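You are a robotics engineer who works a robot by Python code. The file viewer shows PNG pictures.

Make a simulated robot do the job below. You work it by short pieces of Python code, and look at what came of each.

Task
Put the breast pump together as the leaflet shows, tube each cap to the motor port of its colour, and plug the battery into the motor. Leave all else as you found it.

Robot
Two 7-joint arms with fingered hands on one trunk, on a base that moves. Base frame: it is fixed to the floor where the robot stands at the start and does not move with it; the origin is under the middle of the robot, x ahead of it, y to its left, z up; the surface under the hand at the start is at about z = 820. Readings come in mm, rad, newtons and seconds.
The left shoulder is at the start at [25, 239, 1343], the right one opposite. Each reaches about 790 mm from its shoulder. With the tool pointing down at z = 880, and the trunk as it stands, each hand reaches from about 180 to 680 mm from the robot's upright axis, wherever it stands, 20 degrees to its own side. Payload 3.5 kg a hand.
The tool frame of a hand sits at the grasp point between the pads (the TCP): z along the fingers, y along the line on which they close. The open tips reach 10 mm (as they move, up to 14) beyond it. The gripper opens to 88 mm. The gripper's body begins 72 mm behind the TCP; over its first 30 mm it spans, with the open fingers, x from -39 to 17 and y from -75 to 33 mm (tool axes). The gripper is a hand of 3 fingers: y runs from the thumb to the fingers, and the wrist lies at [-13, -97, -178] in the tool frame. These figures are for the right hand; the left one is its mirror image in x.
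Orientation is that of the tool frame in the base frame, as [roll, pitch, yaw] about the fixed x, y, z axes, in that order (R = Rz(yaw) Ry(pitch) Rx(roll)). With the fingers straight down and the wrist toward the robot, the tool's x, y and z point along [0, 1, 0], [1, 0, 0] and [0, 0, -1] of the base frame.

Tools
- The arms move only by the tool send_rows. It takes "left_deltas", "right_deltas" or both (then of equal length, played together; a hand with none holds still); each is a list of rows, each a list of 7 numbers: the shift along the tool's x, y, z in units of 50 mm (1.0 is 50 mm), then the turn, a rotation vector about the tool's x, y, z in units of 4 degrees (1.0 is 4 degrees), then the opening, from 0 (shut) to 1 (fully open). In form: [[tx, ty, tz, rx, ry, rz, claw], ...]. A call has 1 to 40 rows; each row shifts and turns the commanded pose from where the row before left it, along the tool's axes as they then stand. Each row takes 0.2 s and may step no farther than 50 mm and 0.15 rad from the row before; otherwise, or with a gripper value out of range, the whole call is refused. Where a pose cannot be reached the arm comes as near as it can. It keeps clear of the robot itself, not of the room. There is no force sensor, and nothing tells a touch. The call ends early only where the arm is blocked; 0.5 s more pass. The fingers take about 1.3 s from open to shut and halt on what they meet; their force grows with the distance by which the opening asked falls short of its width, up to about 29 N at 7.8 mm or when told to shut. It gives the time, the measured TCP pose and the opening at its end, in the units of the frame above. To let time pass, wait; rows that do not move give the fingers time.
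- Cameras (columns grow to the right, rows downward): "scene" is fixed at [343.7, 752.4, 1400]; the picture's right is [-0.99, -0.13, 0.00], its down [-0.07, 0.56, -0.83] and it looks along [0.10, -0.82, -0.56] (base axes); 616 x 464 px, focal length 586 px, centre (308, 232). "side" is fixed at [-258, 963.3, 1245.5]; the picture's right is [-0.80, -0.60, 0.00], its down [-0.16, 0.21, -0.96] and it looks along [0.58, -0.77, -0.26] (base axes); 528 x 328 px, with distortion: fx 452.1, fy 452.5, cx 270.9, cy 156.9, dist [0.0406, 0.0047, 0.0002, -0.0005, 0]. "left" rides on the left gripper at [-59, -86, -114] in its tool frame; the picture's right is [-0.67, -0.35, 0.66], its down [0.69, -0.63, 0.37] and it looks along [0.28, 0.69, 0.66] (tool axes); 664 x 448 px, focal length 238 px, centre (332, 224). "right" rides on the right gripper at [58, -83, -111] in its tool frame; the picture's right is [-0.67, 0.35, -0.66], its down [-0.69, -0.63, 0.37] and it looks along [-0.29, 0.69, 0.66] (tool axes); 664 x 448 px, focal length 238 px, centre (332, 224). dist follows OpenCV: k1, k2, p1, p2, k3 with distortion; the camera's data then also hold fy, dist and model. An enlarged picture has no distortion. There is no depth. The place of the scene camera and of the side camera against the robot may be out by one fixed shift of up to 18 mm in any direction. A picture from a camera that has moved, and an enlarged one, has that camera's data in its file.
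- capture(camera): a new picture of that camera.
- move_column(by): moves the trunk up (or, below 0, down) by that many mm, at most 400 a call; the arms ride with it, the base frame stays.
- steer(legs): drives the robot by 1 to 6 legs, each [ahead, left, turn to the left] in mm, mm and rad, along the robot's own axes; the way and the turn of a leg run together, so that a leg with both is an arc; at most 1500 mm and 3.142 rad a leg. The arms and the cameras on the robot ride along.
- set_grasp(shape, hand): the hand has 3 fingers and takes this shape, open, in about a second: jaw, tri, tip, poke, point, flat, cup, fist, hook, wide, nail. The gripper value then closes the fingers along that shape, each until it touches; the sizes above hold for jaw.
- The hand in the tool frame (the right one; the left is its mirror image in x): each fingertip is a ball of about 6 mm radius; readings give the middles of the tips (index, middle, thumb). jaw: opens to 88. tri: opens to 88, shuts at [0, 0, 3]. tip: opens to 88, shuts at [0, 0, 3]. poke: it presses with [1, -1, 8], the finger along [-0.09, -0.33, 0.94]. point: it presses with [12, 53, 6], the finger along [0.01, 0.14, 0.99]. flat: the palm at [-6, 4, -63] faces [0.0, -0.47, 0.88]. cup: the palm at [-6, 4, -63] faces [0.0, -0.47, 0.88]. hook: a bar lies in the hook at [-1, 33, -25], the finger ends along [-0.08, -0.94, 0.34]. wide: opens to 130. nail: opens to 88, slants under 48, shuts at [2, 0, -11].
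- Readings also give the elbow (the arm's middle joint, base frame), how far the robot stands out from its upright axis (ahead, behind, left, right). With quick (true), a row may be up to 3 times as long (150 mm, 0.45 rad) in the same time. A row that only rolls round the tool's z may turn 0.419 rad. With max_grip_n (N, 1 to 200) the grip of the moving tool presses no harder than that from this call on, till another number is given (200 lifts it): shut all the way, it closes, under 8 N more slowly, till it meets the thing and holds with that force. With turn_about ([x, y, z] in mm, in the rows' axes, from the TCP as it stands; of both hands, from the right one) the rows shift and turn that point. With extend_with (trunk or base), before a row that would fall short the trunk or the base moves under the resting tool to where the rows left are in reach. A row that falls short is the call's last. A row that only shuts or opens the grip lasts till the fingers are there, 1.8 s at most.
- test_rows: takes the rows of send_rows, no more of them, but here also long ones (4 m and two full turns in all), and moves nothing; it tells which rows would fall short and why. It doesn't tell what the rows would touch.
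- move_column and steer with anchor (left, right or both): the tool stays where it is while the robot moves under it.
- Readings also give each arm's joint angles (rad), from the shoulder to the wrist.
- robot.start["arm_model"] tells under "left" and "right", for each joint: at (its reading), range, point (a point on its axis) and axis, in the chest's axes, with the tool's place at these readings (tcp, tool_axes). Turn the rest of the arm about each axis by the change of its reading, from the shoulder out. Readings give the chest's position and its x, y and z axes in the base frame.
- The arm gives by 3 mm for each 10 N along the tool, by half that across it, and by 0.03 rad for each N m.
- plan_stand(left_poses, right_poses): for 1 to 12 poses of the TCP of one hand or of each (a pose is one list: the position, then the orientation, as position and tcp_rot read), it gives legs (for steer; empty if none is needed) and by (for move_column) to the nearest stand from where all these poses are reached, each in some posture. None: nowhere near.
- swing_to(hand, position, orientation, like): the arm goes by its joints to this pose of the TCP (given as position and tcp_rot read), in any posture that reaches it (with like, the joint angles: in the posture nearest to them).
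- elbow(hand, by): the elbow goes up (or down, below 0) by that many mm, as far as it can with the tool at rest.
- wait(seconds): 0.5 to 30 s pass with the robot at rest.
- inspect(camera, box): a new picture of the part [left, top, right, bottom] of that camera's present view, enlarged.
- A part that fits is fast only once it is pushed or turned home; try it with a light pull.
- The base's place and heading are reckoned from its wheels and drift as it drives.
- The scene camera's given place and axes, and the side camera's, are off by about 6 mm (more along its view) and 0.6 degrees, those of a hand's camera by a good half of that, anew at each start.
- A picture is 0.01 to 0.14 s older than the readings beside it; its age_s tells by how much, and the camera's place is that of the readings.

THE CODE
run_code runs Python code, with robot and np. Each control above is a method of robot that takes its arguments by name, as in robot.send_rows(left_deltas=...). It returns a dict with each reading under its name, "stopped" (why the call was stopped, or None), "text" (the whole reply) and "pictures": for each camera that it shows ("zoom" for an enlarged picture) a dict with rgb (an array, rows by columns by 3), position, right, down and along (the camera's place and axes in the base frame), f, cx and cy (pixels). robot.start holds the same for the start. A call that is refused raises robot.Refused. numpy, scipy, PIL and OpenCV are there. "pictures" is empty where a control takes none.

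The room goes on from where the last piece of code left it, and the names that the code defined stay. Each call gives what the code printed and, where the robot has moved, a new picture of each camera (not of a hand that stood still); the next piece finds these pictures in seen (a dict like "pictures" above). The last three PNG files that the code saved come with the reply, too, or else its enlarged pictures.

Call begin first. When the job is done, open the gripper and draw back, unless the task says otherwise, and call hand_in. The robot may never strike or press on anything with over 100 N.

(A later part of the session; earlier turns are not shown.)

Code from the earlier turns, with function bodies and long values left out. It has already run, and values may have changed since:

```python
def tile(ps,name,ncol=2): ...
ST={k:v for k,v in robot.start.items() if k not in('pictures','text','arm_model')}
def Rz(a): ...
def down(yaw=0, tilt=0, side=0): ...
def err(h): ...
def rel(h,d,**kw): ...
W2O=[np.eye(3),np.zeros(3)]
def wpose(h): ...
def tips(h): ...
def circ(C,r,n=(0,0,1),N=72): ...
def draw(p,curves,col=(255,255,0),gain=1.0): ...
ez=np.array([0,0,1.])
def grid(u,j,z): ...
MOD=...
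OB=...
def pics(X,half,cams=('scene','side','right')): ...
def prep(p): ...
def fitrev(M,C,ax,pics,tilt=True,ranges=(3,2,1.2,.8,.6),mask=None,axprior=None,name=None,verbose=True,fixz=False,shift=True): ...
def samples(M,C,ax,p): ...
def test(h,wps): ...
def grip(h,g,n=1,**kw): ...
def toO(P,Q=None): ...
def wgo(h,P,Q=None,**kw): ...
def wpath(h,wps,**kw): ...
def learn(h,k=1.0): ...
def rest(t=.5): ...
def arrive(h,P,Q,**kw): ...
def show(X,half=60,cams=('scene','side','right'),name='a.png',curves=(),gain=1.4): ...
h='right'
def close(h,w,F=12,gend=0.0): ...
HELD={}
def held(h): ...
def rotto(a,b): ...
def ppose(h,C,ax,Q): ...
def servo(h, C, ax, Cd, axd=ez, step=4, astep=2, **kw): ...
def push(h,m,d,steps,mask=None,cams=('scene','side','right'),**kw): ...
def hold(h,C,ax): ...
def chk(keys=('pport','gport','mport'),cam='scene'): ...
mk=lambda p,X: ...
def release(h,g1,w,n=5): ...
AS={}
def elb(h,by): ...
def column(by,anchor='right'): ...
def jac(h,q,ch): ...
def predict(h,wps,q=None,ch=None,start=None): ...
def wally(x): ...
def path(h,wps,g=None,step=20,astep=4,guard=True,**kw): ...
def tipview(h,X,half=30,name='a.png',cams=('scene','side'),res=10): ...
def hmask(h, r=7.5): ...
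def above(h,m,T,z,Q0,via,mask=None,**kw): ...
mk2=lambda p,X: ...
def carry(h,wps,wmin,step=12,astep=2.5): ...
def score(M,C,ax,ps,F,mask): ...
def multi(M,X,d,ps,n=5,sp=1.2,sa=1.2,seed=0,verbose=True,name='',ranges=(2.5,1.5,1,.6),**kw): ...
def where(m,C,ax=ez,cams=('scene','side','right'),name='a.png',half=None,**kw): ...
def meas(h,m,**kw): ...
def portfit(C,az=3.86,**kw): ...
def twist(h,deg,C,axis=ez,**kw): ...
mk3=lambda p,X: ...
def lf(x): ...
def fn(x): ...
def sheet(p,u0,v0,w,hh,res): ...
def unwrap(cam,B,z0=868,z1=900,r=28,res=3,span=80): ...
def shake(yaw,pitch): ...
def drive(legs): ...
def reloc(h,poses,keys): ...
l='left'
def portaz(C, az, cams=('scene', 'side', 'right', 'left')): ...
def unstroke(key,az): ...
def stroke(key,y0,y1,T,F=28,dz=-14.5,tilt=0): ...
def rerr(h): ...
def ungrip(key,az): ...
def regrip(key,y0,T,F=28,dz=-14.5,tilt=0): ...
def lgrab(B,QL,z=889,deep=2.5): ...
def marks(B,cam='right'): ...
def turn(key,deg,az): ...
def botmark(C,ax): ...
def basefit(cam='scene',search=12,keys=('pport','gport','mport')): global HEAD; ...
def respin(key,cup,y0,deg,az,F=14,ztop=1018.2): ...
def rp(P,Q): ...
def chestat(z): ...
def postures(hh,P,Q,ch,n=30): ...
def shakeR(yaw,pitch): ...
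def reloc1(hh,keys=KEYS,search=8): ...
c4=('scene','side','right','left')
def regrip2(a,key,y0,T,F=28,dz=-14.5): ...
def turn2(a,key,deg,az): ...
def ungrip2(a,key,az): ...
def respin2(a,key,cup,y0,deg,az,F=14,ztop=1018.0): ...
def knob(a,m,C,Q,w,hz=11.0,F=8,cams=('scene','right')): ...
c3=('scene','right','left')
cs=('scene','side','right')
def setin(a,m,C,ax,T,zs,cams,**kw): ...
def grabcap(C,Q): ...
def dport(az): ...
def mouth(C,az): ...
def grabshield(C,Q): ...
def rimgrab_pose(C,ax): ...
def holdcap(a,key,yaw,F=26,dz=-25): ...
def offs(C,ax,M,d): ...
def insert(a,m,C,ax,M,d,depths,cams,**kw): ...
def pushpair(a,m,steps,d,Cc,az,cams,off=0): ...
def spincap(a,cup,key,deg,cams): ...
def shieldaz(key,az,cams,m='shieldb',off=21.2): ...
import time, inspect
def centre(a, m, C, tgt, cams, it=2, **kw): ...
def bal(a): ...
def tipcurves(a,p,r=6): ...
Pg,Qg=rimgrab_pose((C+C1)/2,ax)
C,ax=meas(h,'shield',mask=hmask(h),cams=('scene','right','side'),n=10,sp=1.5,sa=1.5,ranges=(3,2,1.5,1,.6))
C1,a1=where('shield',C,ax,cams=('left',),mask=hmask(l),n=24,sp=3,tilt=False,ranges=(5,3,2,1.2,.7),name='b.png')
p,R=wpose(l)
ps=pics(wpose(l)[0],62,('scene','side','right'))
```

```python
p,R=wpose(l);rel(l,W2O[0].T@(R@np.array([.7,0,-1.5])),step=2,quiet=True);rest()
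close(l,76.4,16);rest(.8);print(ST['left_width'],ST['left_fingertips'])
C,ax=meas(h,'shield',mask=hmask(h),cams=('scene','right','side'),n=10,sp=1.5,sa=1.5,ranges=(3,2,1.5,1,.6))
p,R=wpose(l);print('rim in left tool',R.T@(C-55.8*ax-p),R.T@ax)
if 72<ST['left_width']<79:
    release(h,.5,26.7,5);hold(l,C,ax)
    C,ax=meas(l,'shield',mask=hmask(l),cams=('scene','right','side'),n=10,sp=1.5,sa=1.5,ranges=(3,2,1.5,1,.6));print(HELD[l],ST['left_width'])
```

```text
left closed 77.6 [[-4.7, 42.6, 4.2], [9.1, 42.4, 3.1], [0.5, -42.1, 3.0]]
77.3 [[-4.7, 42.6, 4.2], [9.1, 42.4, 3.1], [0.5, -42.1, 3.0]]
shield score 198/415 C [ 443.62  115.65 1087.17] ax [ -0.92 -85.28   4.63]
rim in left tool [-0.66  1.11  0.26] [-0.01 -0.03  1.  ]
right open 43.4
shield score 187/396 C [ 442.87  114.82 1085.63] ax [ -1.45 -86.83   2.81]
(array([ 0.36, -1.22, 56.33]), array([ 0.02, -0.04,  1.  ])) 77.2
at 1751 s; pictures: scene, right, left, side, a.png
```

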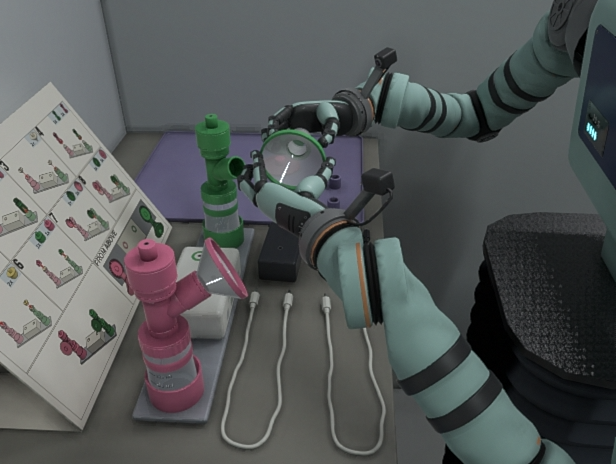

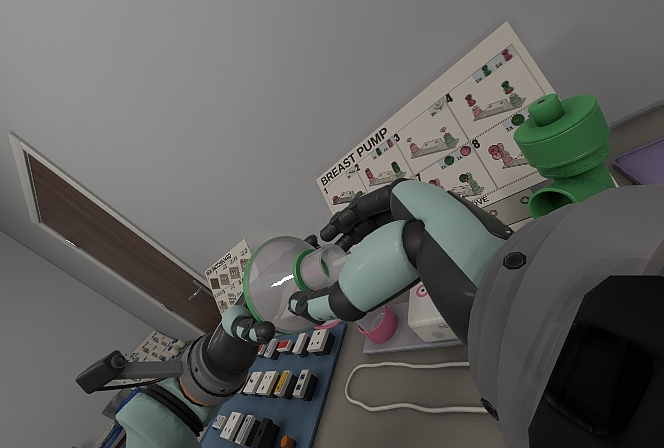

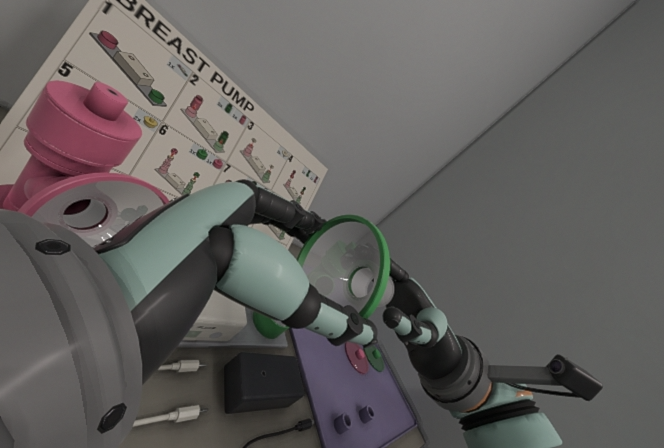

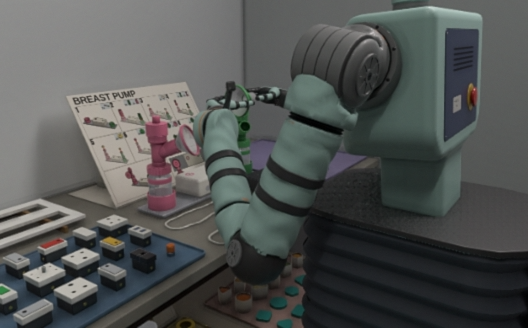

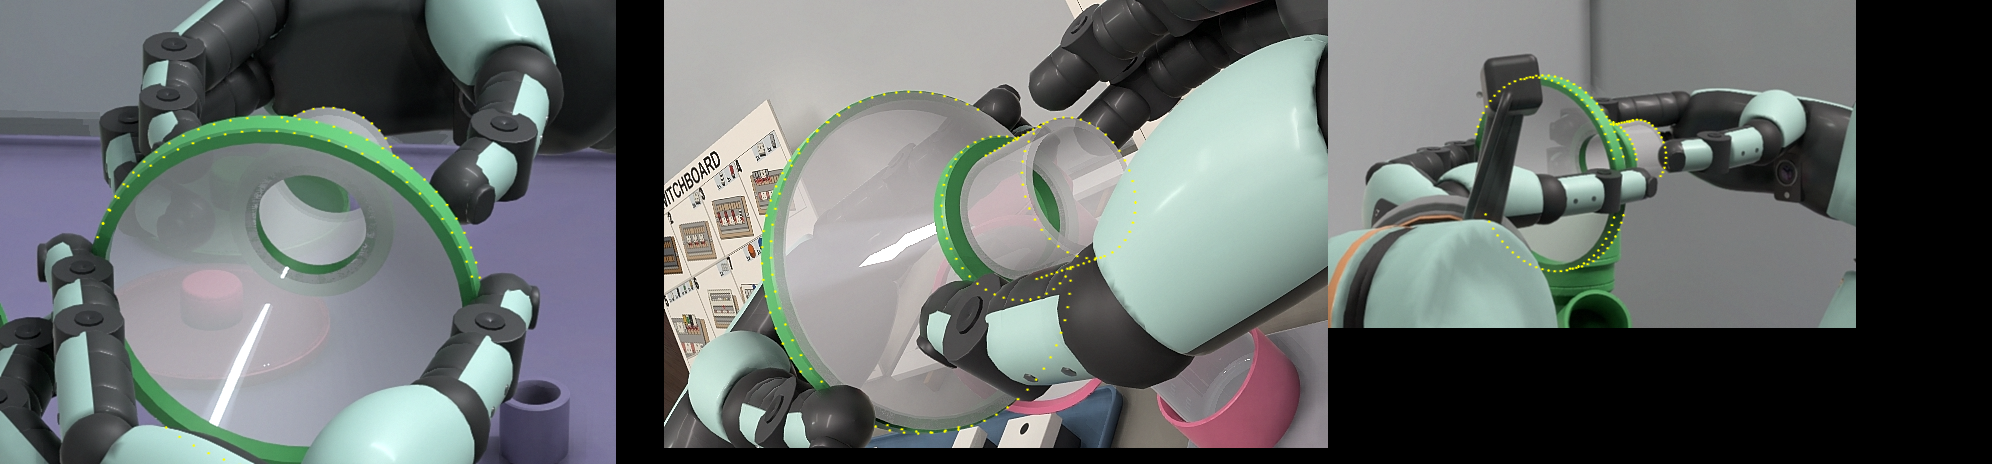

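```python
rel(h,[0,-30,0],step=6,quiet=True);rel(h,[0,-90,10],step=15);rest()
column(55,'both');print(ST['left_elbow'],ST['left_width'])
az=-32.;Cc=AS['gcap']-[0,0,34.2];M=mouth(Cc,az);d=dport(az)
wr=[([470,-80,1115],shakeR(60,50)),([520,-110,1135],down(10,10)),([575,-50,1110],down(-15,0))]
print(test(h,[toO(np.array(P,float),Q) for P,Q in wr]))
for rho in(80,60):
    Qi=shake(az,25)@Rz(rho)
    wl=[(np.array([440,150,1085.]),shake(-65,12)@Rz(rho*.4)),(M-135*d,Qi),(M-35*d,Qi)]
    print(rho,test(l,[toO(P,Q) for P,Q in wl]))
    for q,e,w in predict(l,[toO(P,Q) for P,Q in wl])[::5]: print(q.round(2),e.round(),w.round())
```

```text
right at [ 443.3    3.8 1098.9] err [ 1.22 -1.52 -0.1 ] [-0.3  -0.18 -0.44] w 43.5 elb [146.0, -368.1, 1167.5]
chest [6.2, 161.3, 1250.5] None [443.9, 6.0, 1099.5] [152.1, -358.8, 1193.4] [442.4, 169.9, 1083.2] [-328.0, 126.0]
[112.7, 494.8, 969.1] 77.9
every row is in reach
80 every row is in reach
[ 0.21  0.31 -0.44  2.02  1.2  -0.53  1.09] [108. 485. 967.] [ 338.  341. 1060.]
[ 0.13  0.18 -0.43  2.08  0.89 -0.55  1.01] [ 85. 447. 955.] [ 318.  320. 1064.]
[ 0.06  0.07 -0.45  2.1   0.62 -0.49  0.84] [ 63. 413. 949.] [ 300.  297. 1063.]
[ 0.02 -0.02 -0.51  2.07  0.38 -0.41  0.66] [ 51. 384. 949.] [ 289.  267. 1057.]
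[-0.01 -0.11 -0.57  2.    0.12 -0.33  0.47] [ 43. 355. 952.] [ 283.  231. 1048.]
[-0.05 -0.22 -0.61  1.9  -0.15 -0.2   0.27] [ 32. 323. 959.] [ 278.  194. 1034.]
[ 0.03 -0.34 -0.54  1.65 -0.3  -0.03  0.16] [ 57. 290. 971.] [ 309.  158. 1009.]
60 every row is in reach
[ 0.2   0.3  -0.44  2.02  1.18 -0.54  1.11] [106. 483. 966.] [ 337.  340. 1061.]
[ 0.1   0.12 -0.41  2.1   0.79 -0.62  1.08] [ 76. 428. 951.] [ 311.  313. 1070.]
[-0.   -0.05 -0.46  2.14  0.45 -0.58  0.93] [ 45. 377. 949.] [ 287.  281. 1072.]
[-0.09 -0.21 -0.54  2.06  0.11 -0.47  0.75] [ 24. 326. 958.] [ 275.  233. 1063.]
[-0.2  -0.4  -0.6   1.92 -0.27 -0.26  0.55] [  1. 272. 980.] [ 265.  181. 1047.]
[-0.23 -0.59 -0.52  1.68 -0.54  0.01  0.37] [  10.  223. 1009.] [ 283.  135. 1022.]
[ 0.06 -0.74 -0.18  1.31 -0.62  0.23  0.25] [  71.  199. 1031.] [338. 101. 992.]
at 1756 s; pictures: scene, right, side
```

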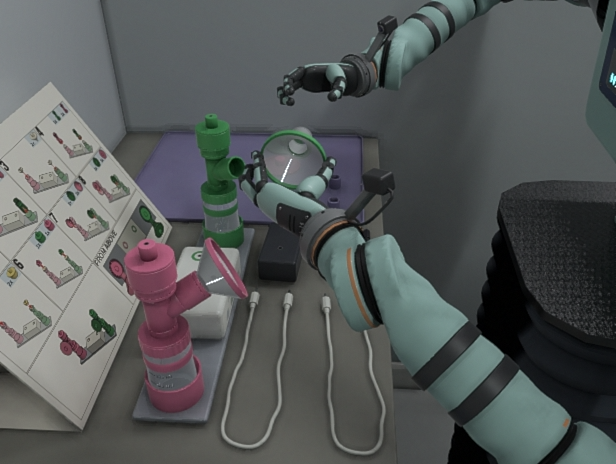

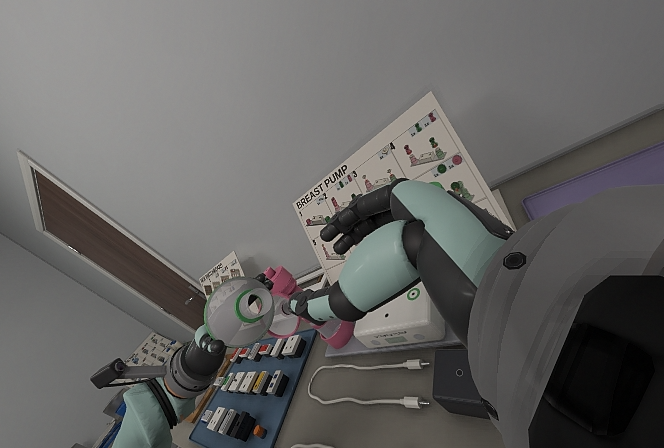

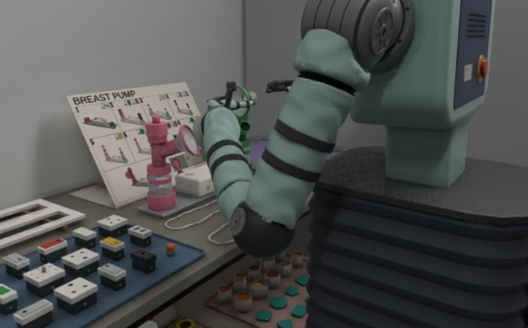

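```python
wpath(h,wr,step=15,astep=4,g=.76);rest()
Qi=shake(az,25)@Rz(80)
carry(l,[(np.array([440,150,1085.]),shake(-65,12)@Rz(32)),(M-135*d,Qi)],73,step=10,astep=3);rest()
print(ST['left_elbow'],ST['left_fingertips'])
Cp,axp=where('cap',AS['gcap'],cams=cs,n=10,sp=2,sa=1.5,name='b.png');AS['gcap']=Cp
C,ax=meas(l,'shield',mask=hmask(l),cams=c4,n=16,sp=2,sa=2,ranges=(3,2,1.5,1,.6));print(HELD[l]);offs(C,ax,M,d)
```

```text
right at [ 576.1  -49.6 1109.6] err [ 0.45  0.6  -0.4 ] [-0.22  0.27  0.45] w 66.9 elb [305.9, -259.9, 1229.3]
left at [ 441.1  150.7 1085.6] err [0.68 1.05 0.6 ] [-0.22  0.08  0.17] w 77.8 elb [56.2, 404.6, 949.4]
left at [ 451.5   75.3 1042.1] err [ 1.16 -0.21  1.51] [-0.18  0.03  0.19] w 77.9 elb [168.4, 442.1, 983.9]
[168.4, 442.1, 983.9] [[-4.8, 42.7, 4.2], [9.9, 42.0, 4.3], [-0.1, -41.4, 3.8]]
cap score 313/576 C [ 593.24  -13.64 1052.22] ax [-0.26  0.12 89.71]
shield score 97/320 C [ 497.29   54.59 1012.47] ax [ 47.98 -25.42 -30.91]
(array([ 7.26, -4.27, 58.36]), array([ 0.05, -0.1 ,  0.99]))
  along -76.4 lateral [ 2.44  6.87 -3.37] angle 6.2
at 1773 s; pictures: scene, right, left, side, b.png, a.png
```

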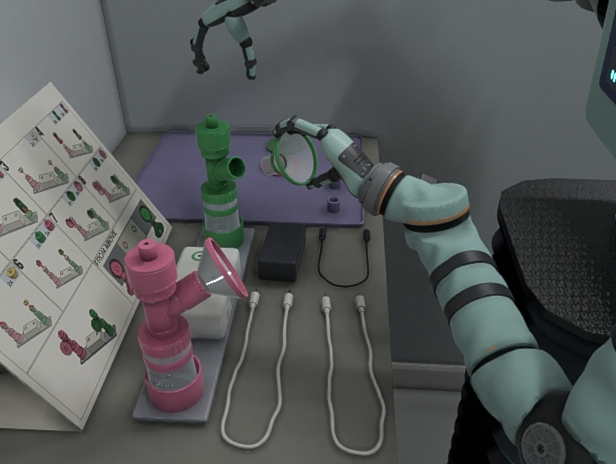

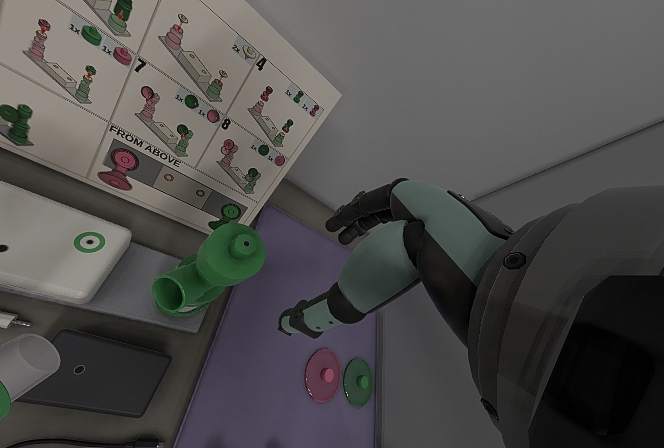

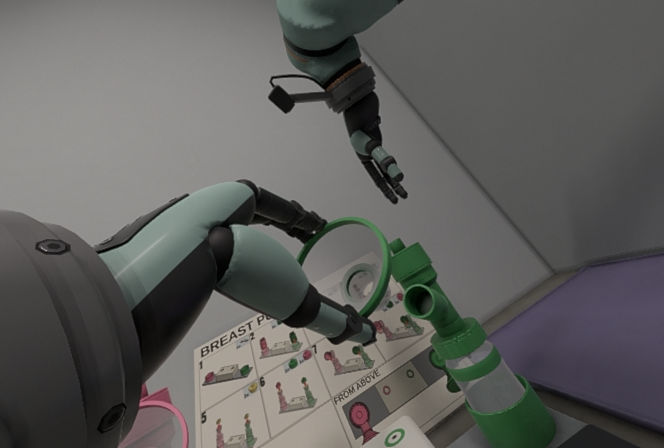

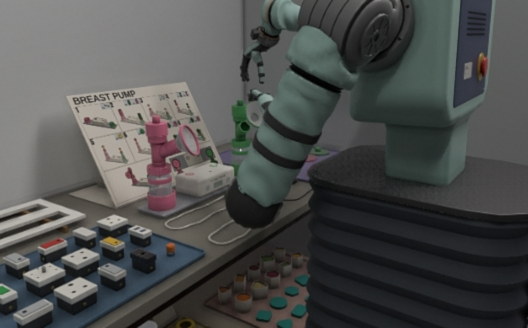

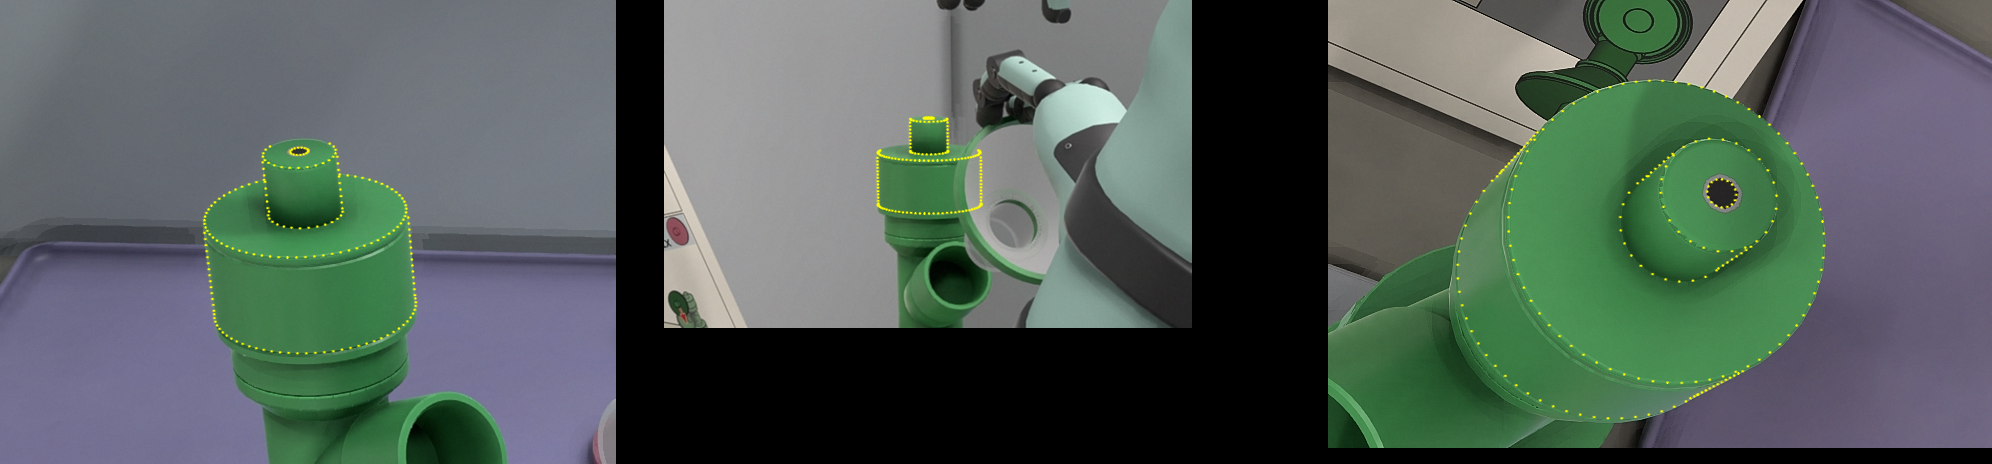

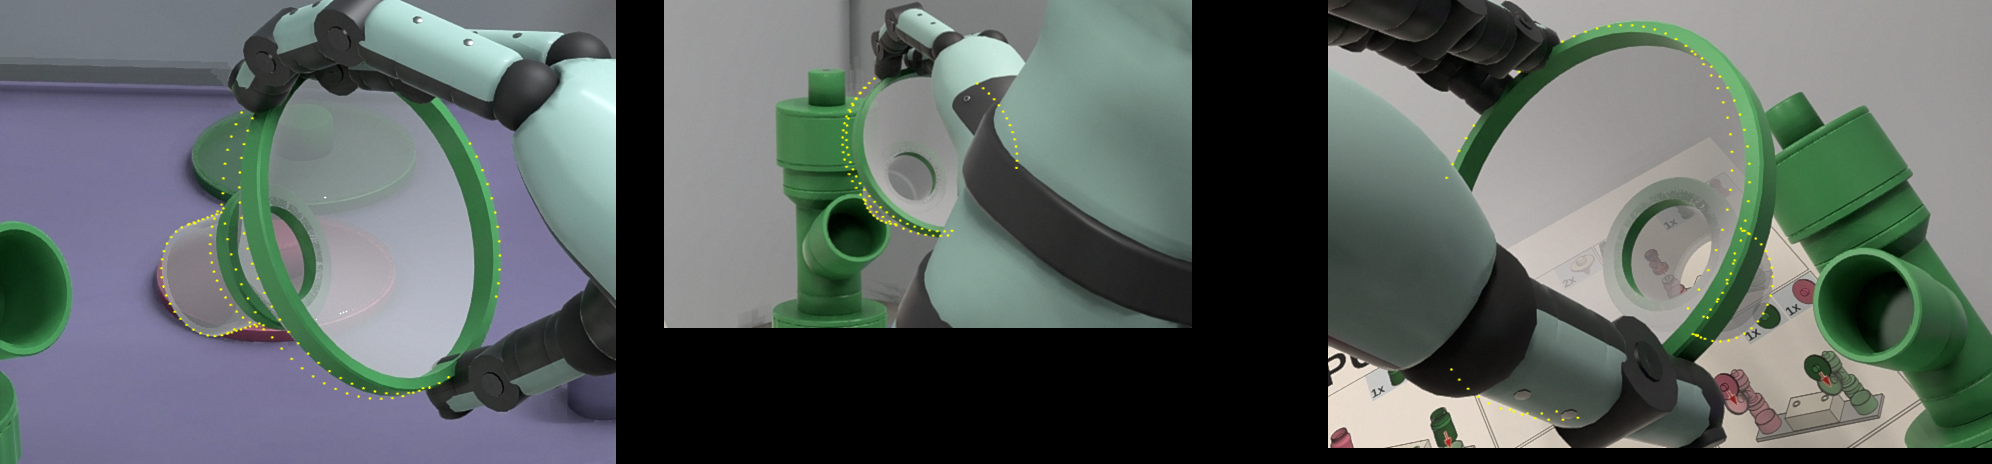

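```python
holdcap(h,'gcap',-17)
Cp,axp=meas(h,'cap',mask=hmask(h),n=8,sp=1.5,sa=1.2,cams=cs,name='b.png');print(OB['gcup'])
servo(h,Cp,axp,np.r_[OB['gcup'][:2],1051.3])
Cp,axp=meas(h,'cap',mask=hmask(h),n=8,sp=1.5,sa=1.2,cams=cs,name='b.png')
HELD[l]=(np.array([.9,-.5,56.3]),np.array([0.01,-.02,1.]))
C,ax=meas(l,'shield',mask=hmask(l),cams=cs,n=24,sp=2,sa=2,ranges=(3,2,1.5,1,.6));print(HELD[l]);offs(C,ax,M,d)
```

```text
right arrived [ 592.2   -11.62 1071.5 ] off [-0.52  0.29 -0.72] [ 0.09  0.31 -0.41] elb [327.6, -224.3, 1204.6]
right closed 38.1 [[5.9, 26.6, 3.1], [-10.0, 26.3, 3.1], [0.1, -26.6, 2.2]]
cap score 222/406 C [ 594.59  -14.22 1052.4 ] ax [ 0.44 -0.63 89.23]
[592.99 -14.31 866.81]
cap score 212/404 C [ 592.69  -14.55 1052.38] ax [ 0.17 -0.94 89.05]
shield score 74/215 C [ 497.02   54.81 1012.27] ax [ 47.62 -25.93 -30.85]
(array([ 7.02, -3.25, 57.41]), array([ 0.04, -0.1 ,  0.99]))
  along -76.7 lateral [ 2.34  6.98 -3.67] angle 6.0
at 1784 s; pictures: scene, right, side, b.png, a.png
```

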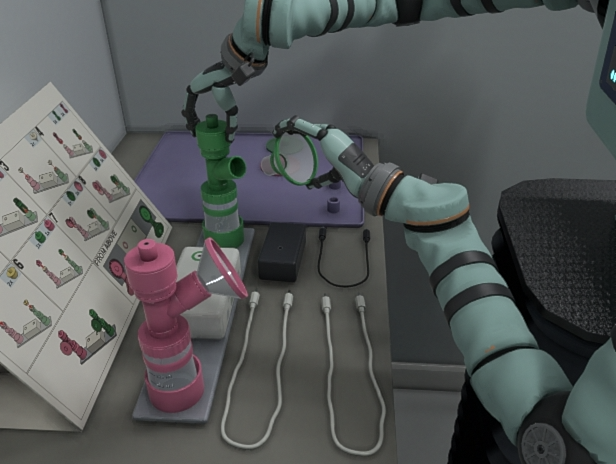

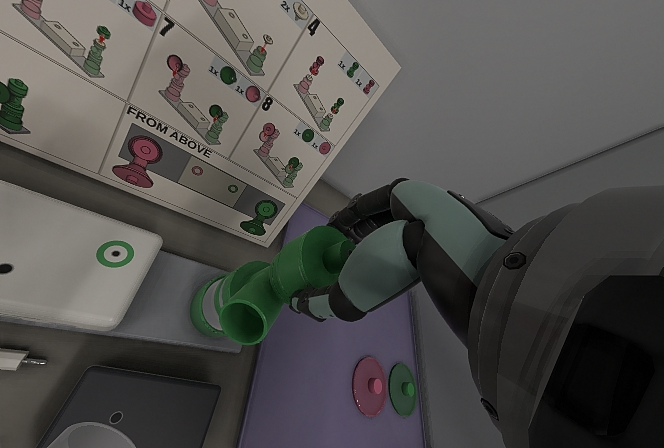

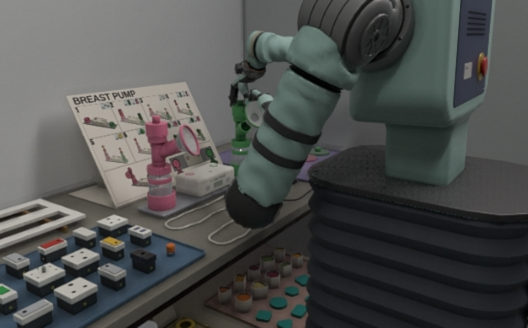

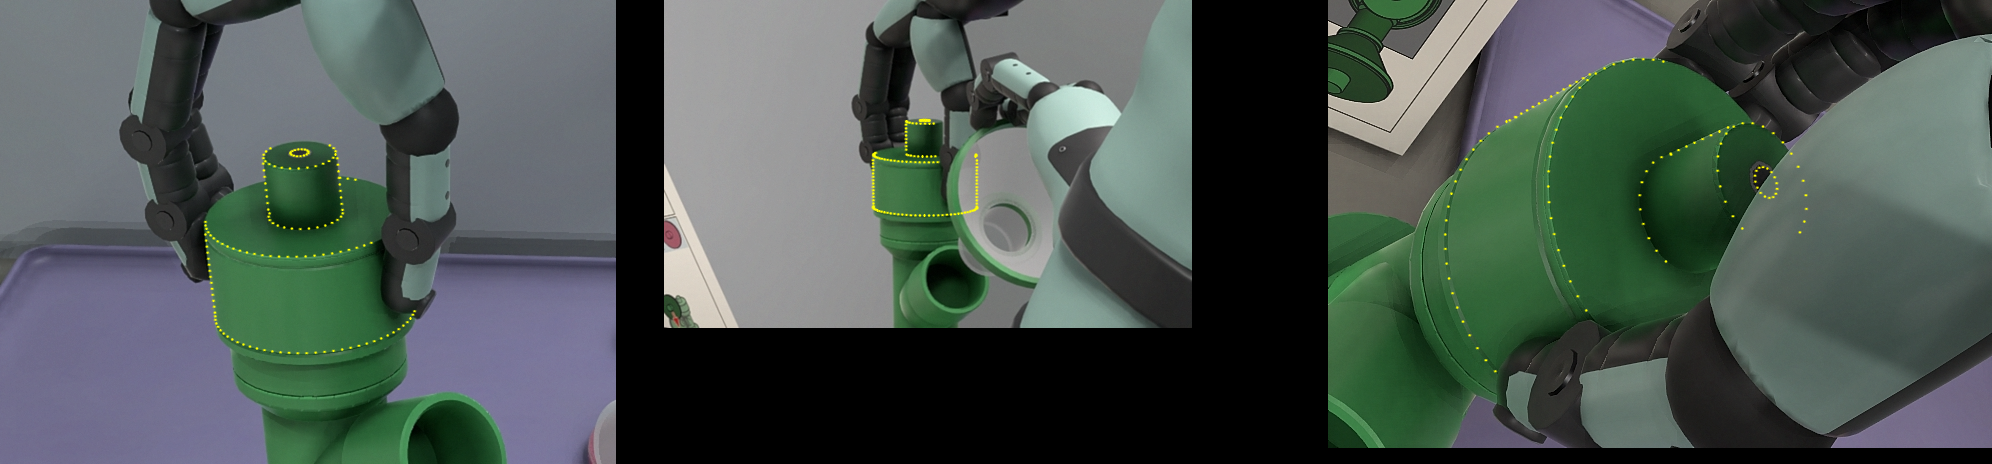

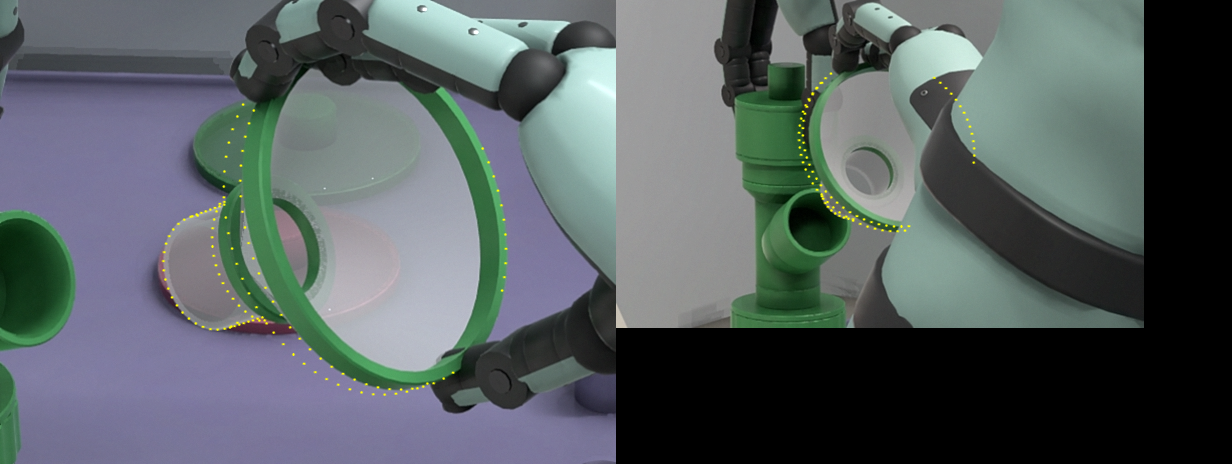

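```python
def rimfit(Rc,ax,cams,mask=None,n=40,sp=2.5,sa=6,m='shield',name='a.png',seed=1,off=55.8):
    rng=np.random.default_rng(seed);ps=[p for p in pics(Rc+ax*20,50,cams) if p is not None];F=[prep(p) for p in ps];res=[]
    for i in range(n):
        a=ax+rng.normal(size=3)*np.radians(sa)*(i>0);a/=np.linalg.norm(a);R0=Rc+rng.normal(size=3)*sp*(i>0)
        C,a2,vis=fitrev(MOD[m],R0+off*a,a,ps,verbose=False,ranges=(3,2,1.2,.6),mask=mask);s,N=score(MOD[m],C,a2,fitrev.pics,F,mask);res.append((s,N,C,a2,vis))
    res.sort(key=lambda r:-r[0])
    for r in res[:4]: print('%.0f/%d'%r[:2],r[2],np.degrees(np.arcsin(r[3])),'rim',r[2]-off*r[3])
    tile(res[0][4],name,min(3,len(res[0][4])));return res[0][2],res[0][3]
p,R=wpose(l);t0=time.time()
C,ax=rimfit(p+R@[.5,.5,.5],R[:,2],('scene','side','left'),mask=hmask(l));hold(l,C,ax);print(HELD[l],R.T@(C-55.8*ax-p),time.time()-t0);offs(C,ax,M,d)
```

```text
170/302 [ 497.72   55.24 1012.21] [ 51.51 -21.61 -30.12] rim [ 454.04   75.79 1040.21]
136/292 [ 497.92   53.85 1011.48] [ 51.26 -21.82 -30.23] rim [ 454.4    74.59 1039.57]
93/309 [ 496.19   56.59 1010.72] [ 49.78 -21.51 -32.11] rim [ 453.58   77.05 1040.38]
89/298 [ 497.84   52.47 1011.03] [ 50.08 -24.72 -29.13] rim [ 455.05   75.81 1038.2 ]
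(array([ 7.72, -3.02, 57.77]), array([ 0.12, -0.07,  0.99])) [1.17 1.07 2.51] 13.560940265655518
  along -76.3 lateral [ 2.77  7.58 -3.58] angle 7.9
at 1784 s; pictures: a.png
```

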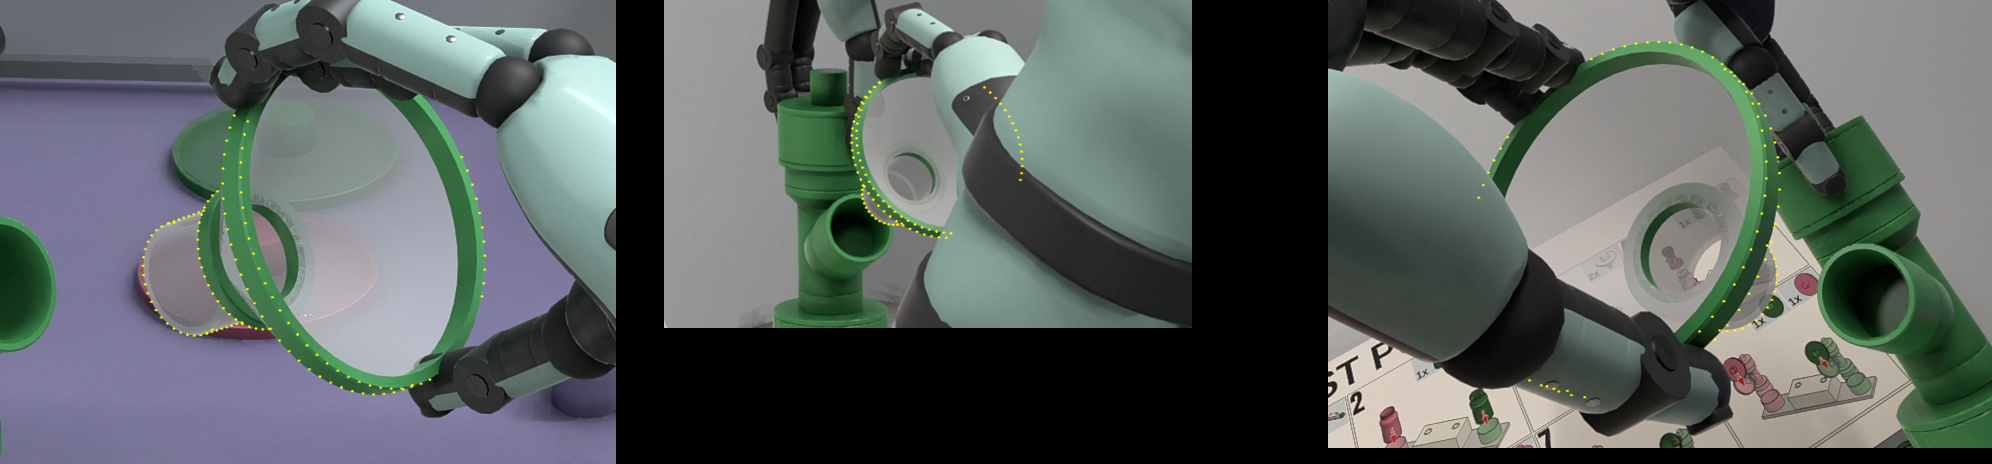

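```python
Cc,axc=where('connb',Cp-[0,0,34.2],cams=cs,n=8,sp=1.2,name='c.png')
X,a=portfit(Cc,az,cams=cs,n=10,sp=1.5,sa=2)
v=Cc-X;az=np.degrees(np.arctan2(v[1],v[0]));M=X.copy();d=rotto(ez,axc)@dport(az);print(az,M,mouth(Cc,az),d,-a)
servo(l,C,ax,M-25*d,d,step=5,astep=1.5)
C,ax=meas(l,'shield',mask=hmask(l),cams=c4,n=12,sp=1.5,sa=1.5);offs(C,ax,M,d);print(HELD[l],ST['left_width'],ST['left_elbow'])
```

```text
connb score 116/240 C [ 592.47  -14.19 1018.26] ax [-0.76  0.4  89.14]
port score 232/354 C [553.23  10.51 983.78] ax [-50.78  28.3   24.74]
  port az by place -32.2 by axis -31.5 r 46.4 dz -34.5
-32.183122081785676 [553.23  10.51 983.78] [552.65  10.87 983.96] [ 0.77 -0.49 -0.41] [ 0.77 -0.47 -0.42]
shield score 190/416 C [534.91  22.84 993.92] ax [ 50.98 -27.48 -25.36]
  along -24.3 lateral [0.45 0.54 0.2 ] angle 1.8
(array([ 8.41, -4.23, 58.78]), array([ 0.14, -0.08,  0.99])) 77.1 [199.2, 424.2, 995.0]
at 1787 s; pictures: scene, left, side, c.png, b.png, a.png
```

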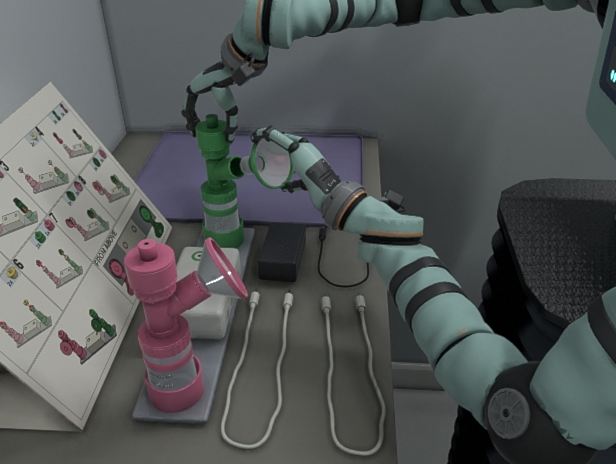

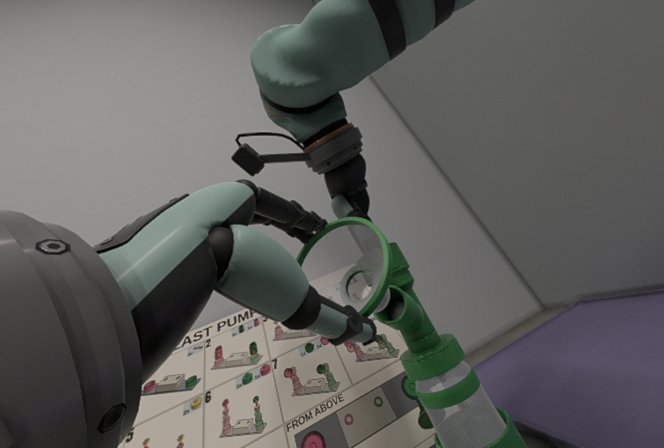

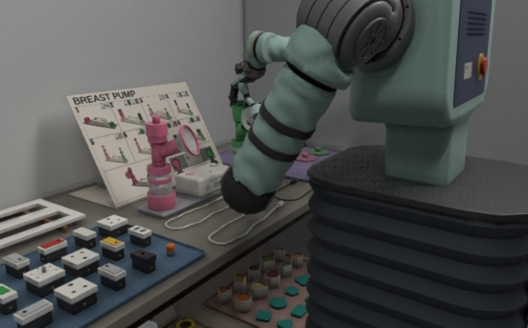

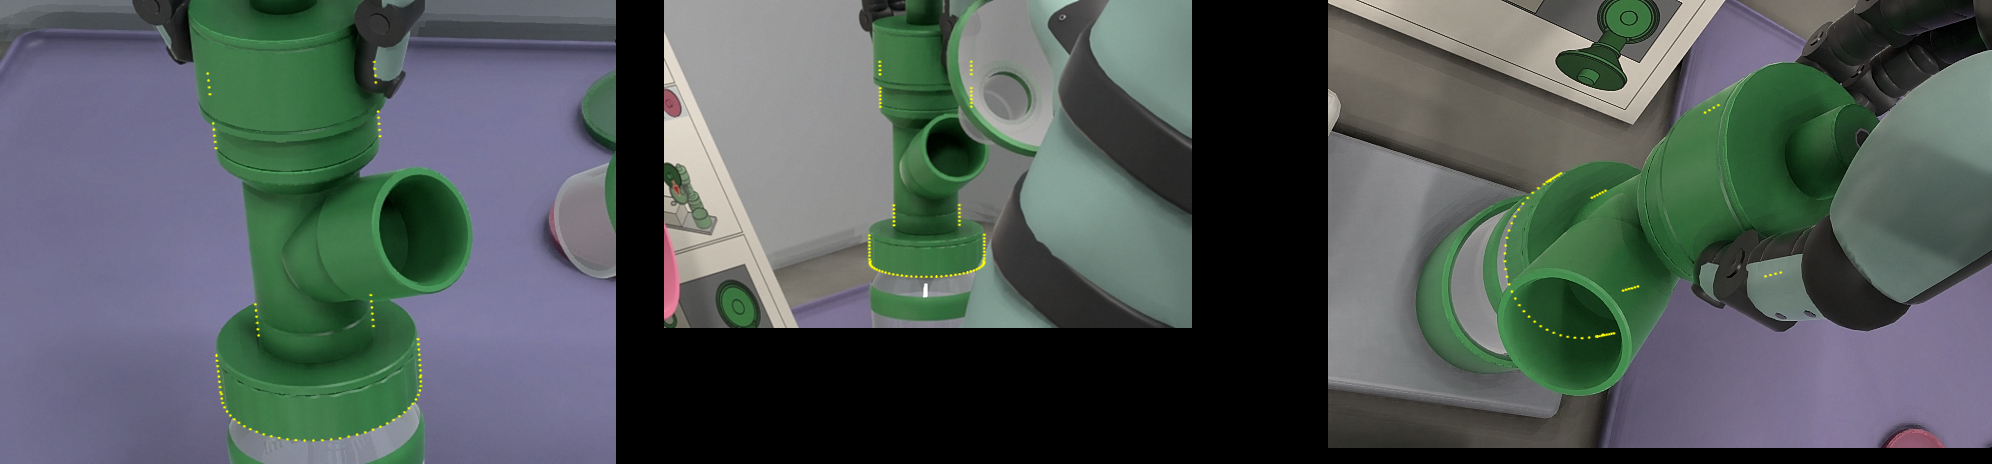

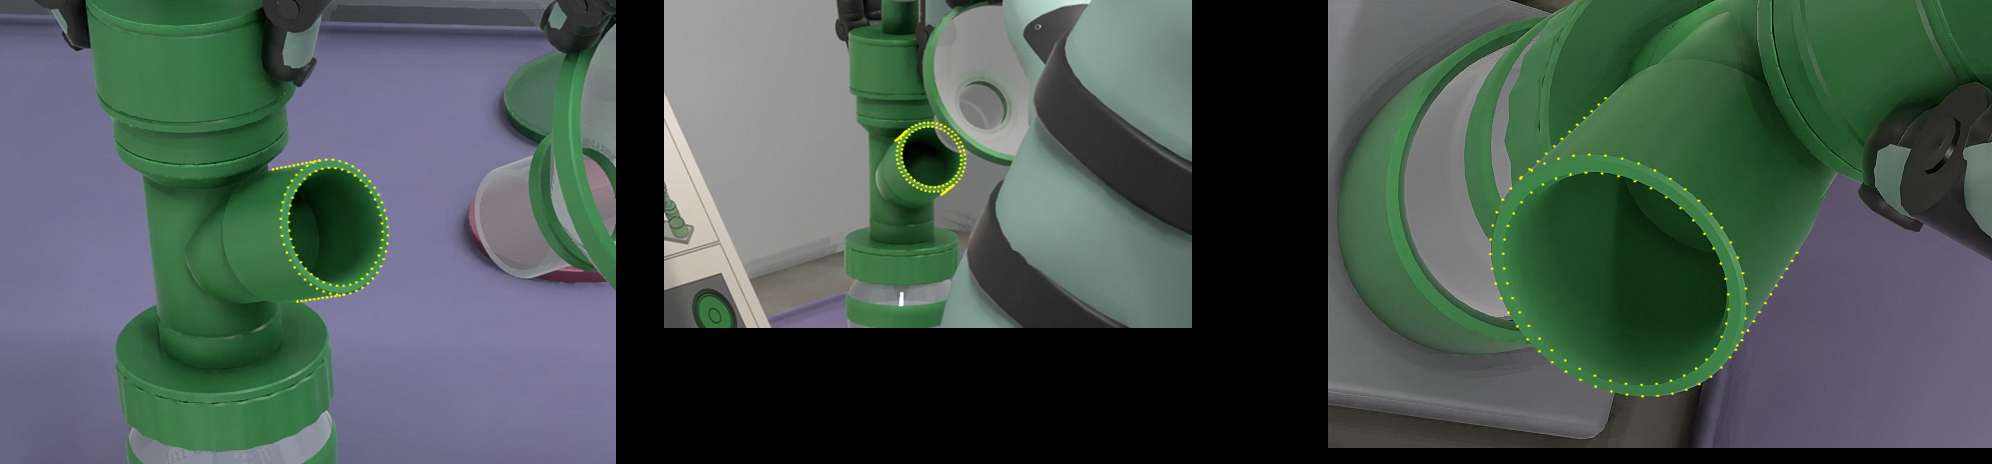

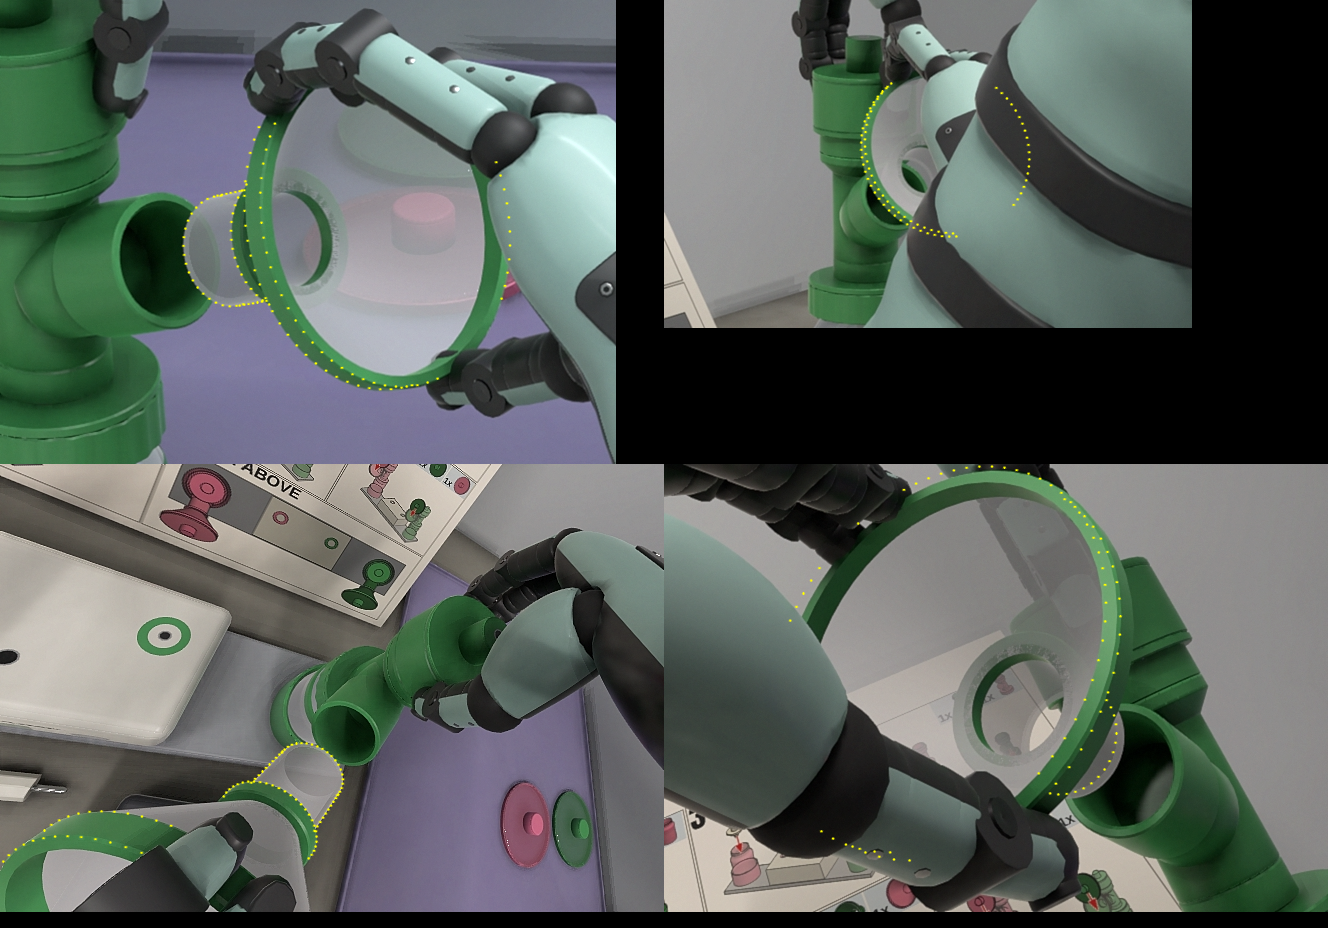

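```python
d=dport(-32)
C,ax=insert(l,'shield',C,ax,M,d,[-12,-5,-2.5],cs)
v=C-M;lat=np.linalg.norm(v-(v@d)*d);print('lat',lat)
if lat<.9 and multi.s[0]>120:
    C,ax=insert(l,'shieldb',C,ax,M,d,[4,10],cs)
print(ST['left_width'],err(l),HELD[l])
```

```text
shield score 161/328 C [544.46  15.47 988.86] ax [ 50.87 -28.46 -24.44]
  along -11.3 lateral [-0.11 -0.45  0.32] angle 0.7
shield score 163/325 C [549.55  13.22 986.91] ax [ 49.99 -29.41 -24.52]
  along -5.5 lateral [0.51 0.09 0.82] angle 0.8
shield score 154/316 C [550.98  11.65 984.29] ax [ 50.22 -28.62 -25.1 ]
  along -2.5 lateral [-0.33 -0.05 -0.54] angle 0.1
lat 0.6375941762246289
shieldb score 104/241 C [555.44   8.46 982.91] ax [ 50.06 -29.18 -24.68]
  along 3.0 lateral [-0.13 -0.58  0.42] angle 0.5
shieldb score 81/240 C [560.84   5.63 979.69] ax [ 50.27 -28.28 -25.41]
  along 9.9 lateral [-0.01 -0.11  0.1 ] angle 0.5
78.1 (array([0.4 , 0.4 , 1.31]), array([-0.04, -0.02,  0.01])) (array([ 7.79, -2.61, 59.12]), array([ 0.14, -0.08,  0.99]))
at 1795 s; pictures: scene, left, side, a.png
```

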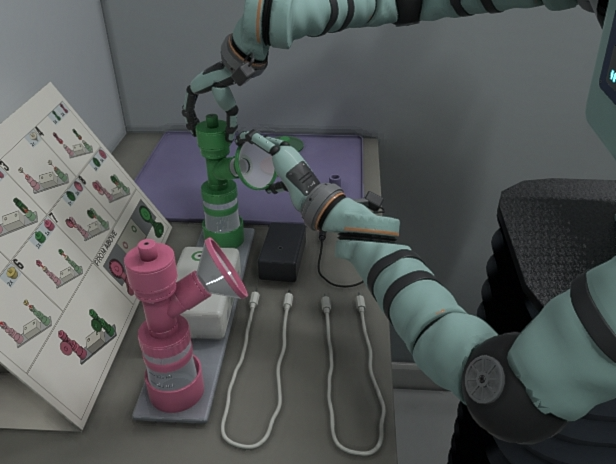

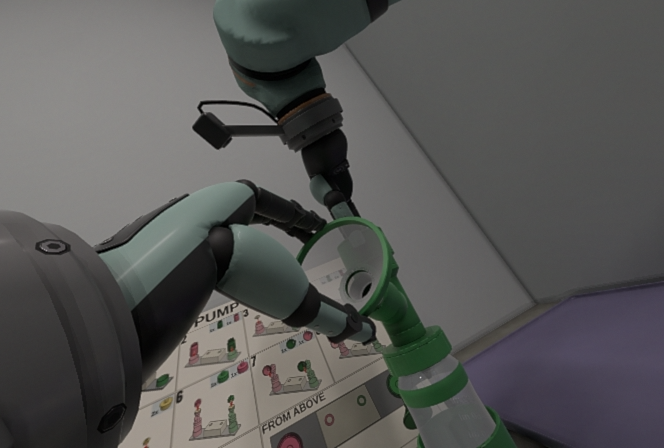

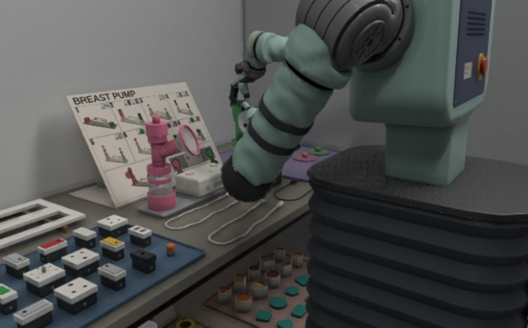

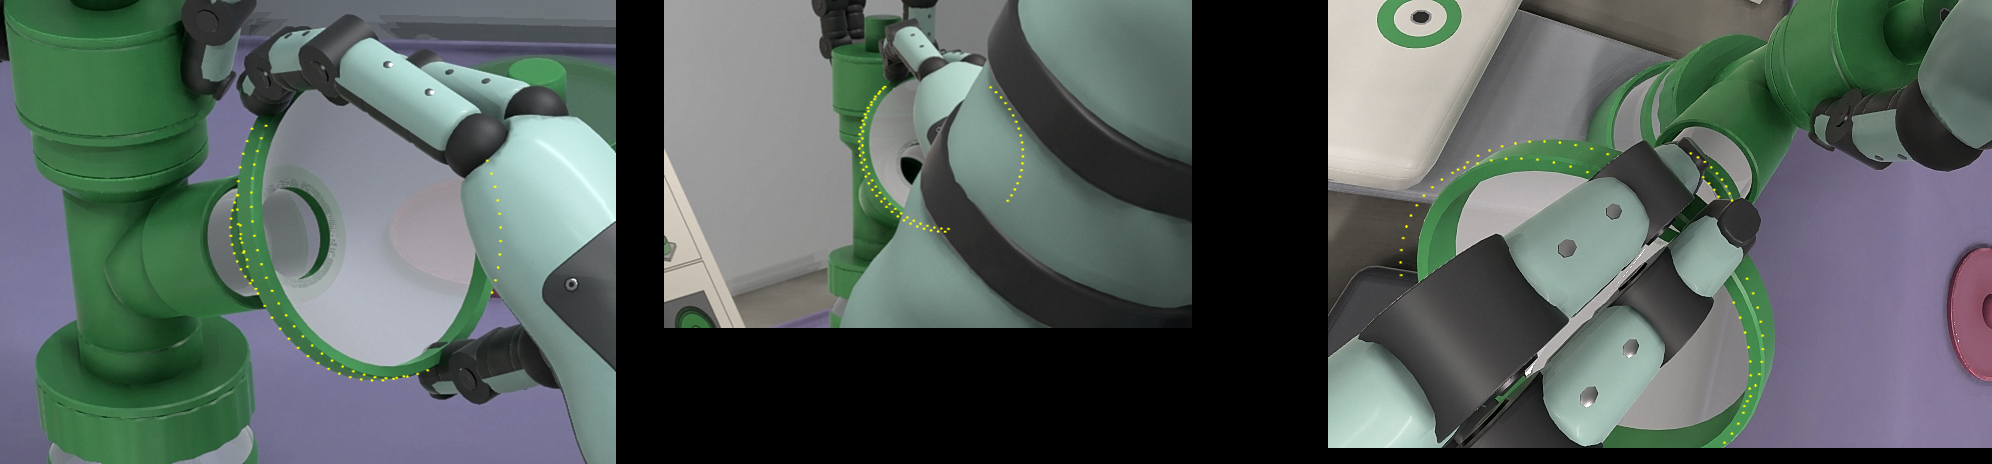

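```python
learn(l,.5)
C,ax,Cc=pushpair(l,'shieldb',[4,4,3,2],d,Cc,-32,('scene','side','right'));print(HELD[l])
```

```text
step 4 depth 15.3 stack [ 592.25  -14.42 1018.31] tilt [-0.53  0.39] lag -0.3 w 78.1 (np.float64(104.50553890602119), 241)
step 4 depth 19.6 stack [ 592.98  -14.52 1018.12] tilt [-0.3   0.22] lag -1.6 w 78.1 (np.float64(91.10666620753649), 237)
step 3 depth 21.4 stack [ 593.16  -14.75 1018.12] tilt [-0.24  0.14] lag -1.4 w 78.1 (np.float64(93.35046877648439), 228)
step 2 depth 21.8 stack [ 593.54  -15.03 1017.96] tilt [-0.2   0.07] lag -0.1 w 79.2 (np.float64(85.7364827421222), 232)
(array([ 8.99, -2.26, 58.38]), array([ 0.15, -0.06,  0.99]))
at 1800 s; pictures: scene, left, side, b.png, a.png
```

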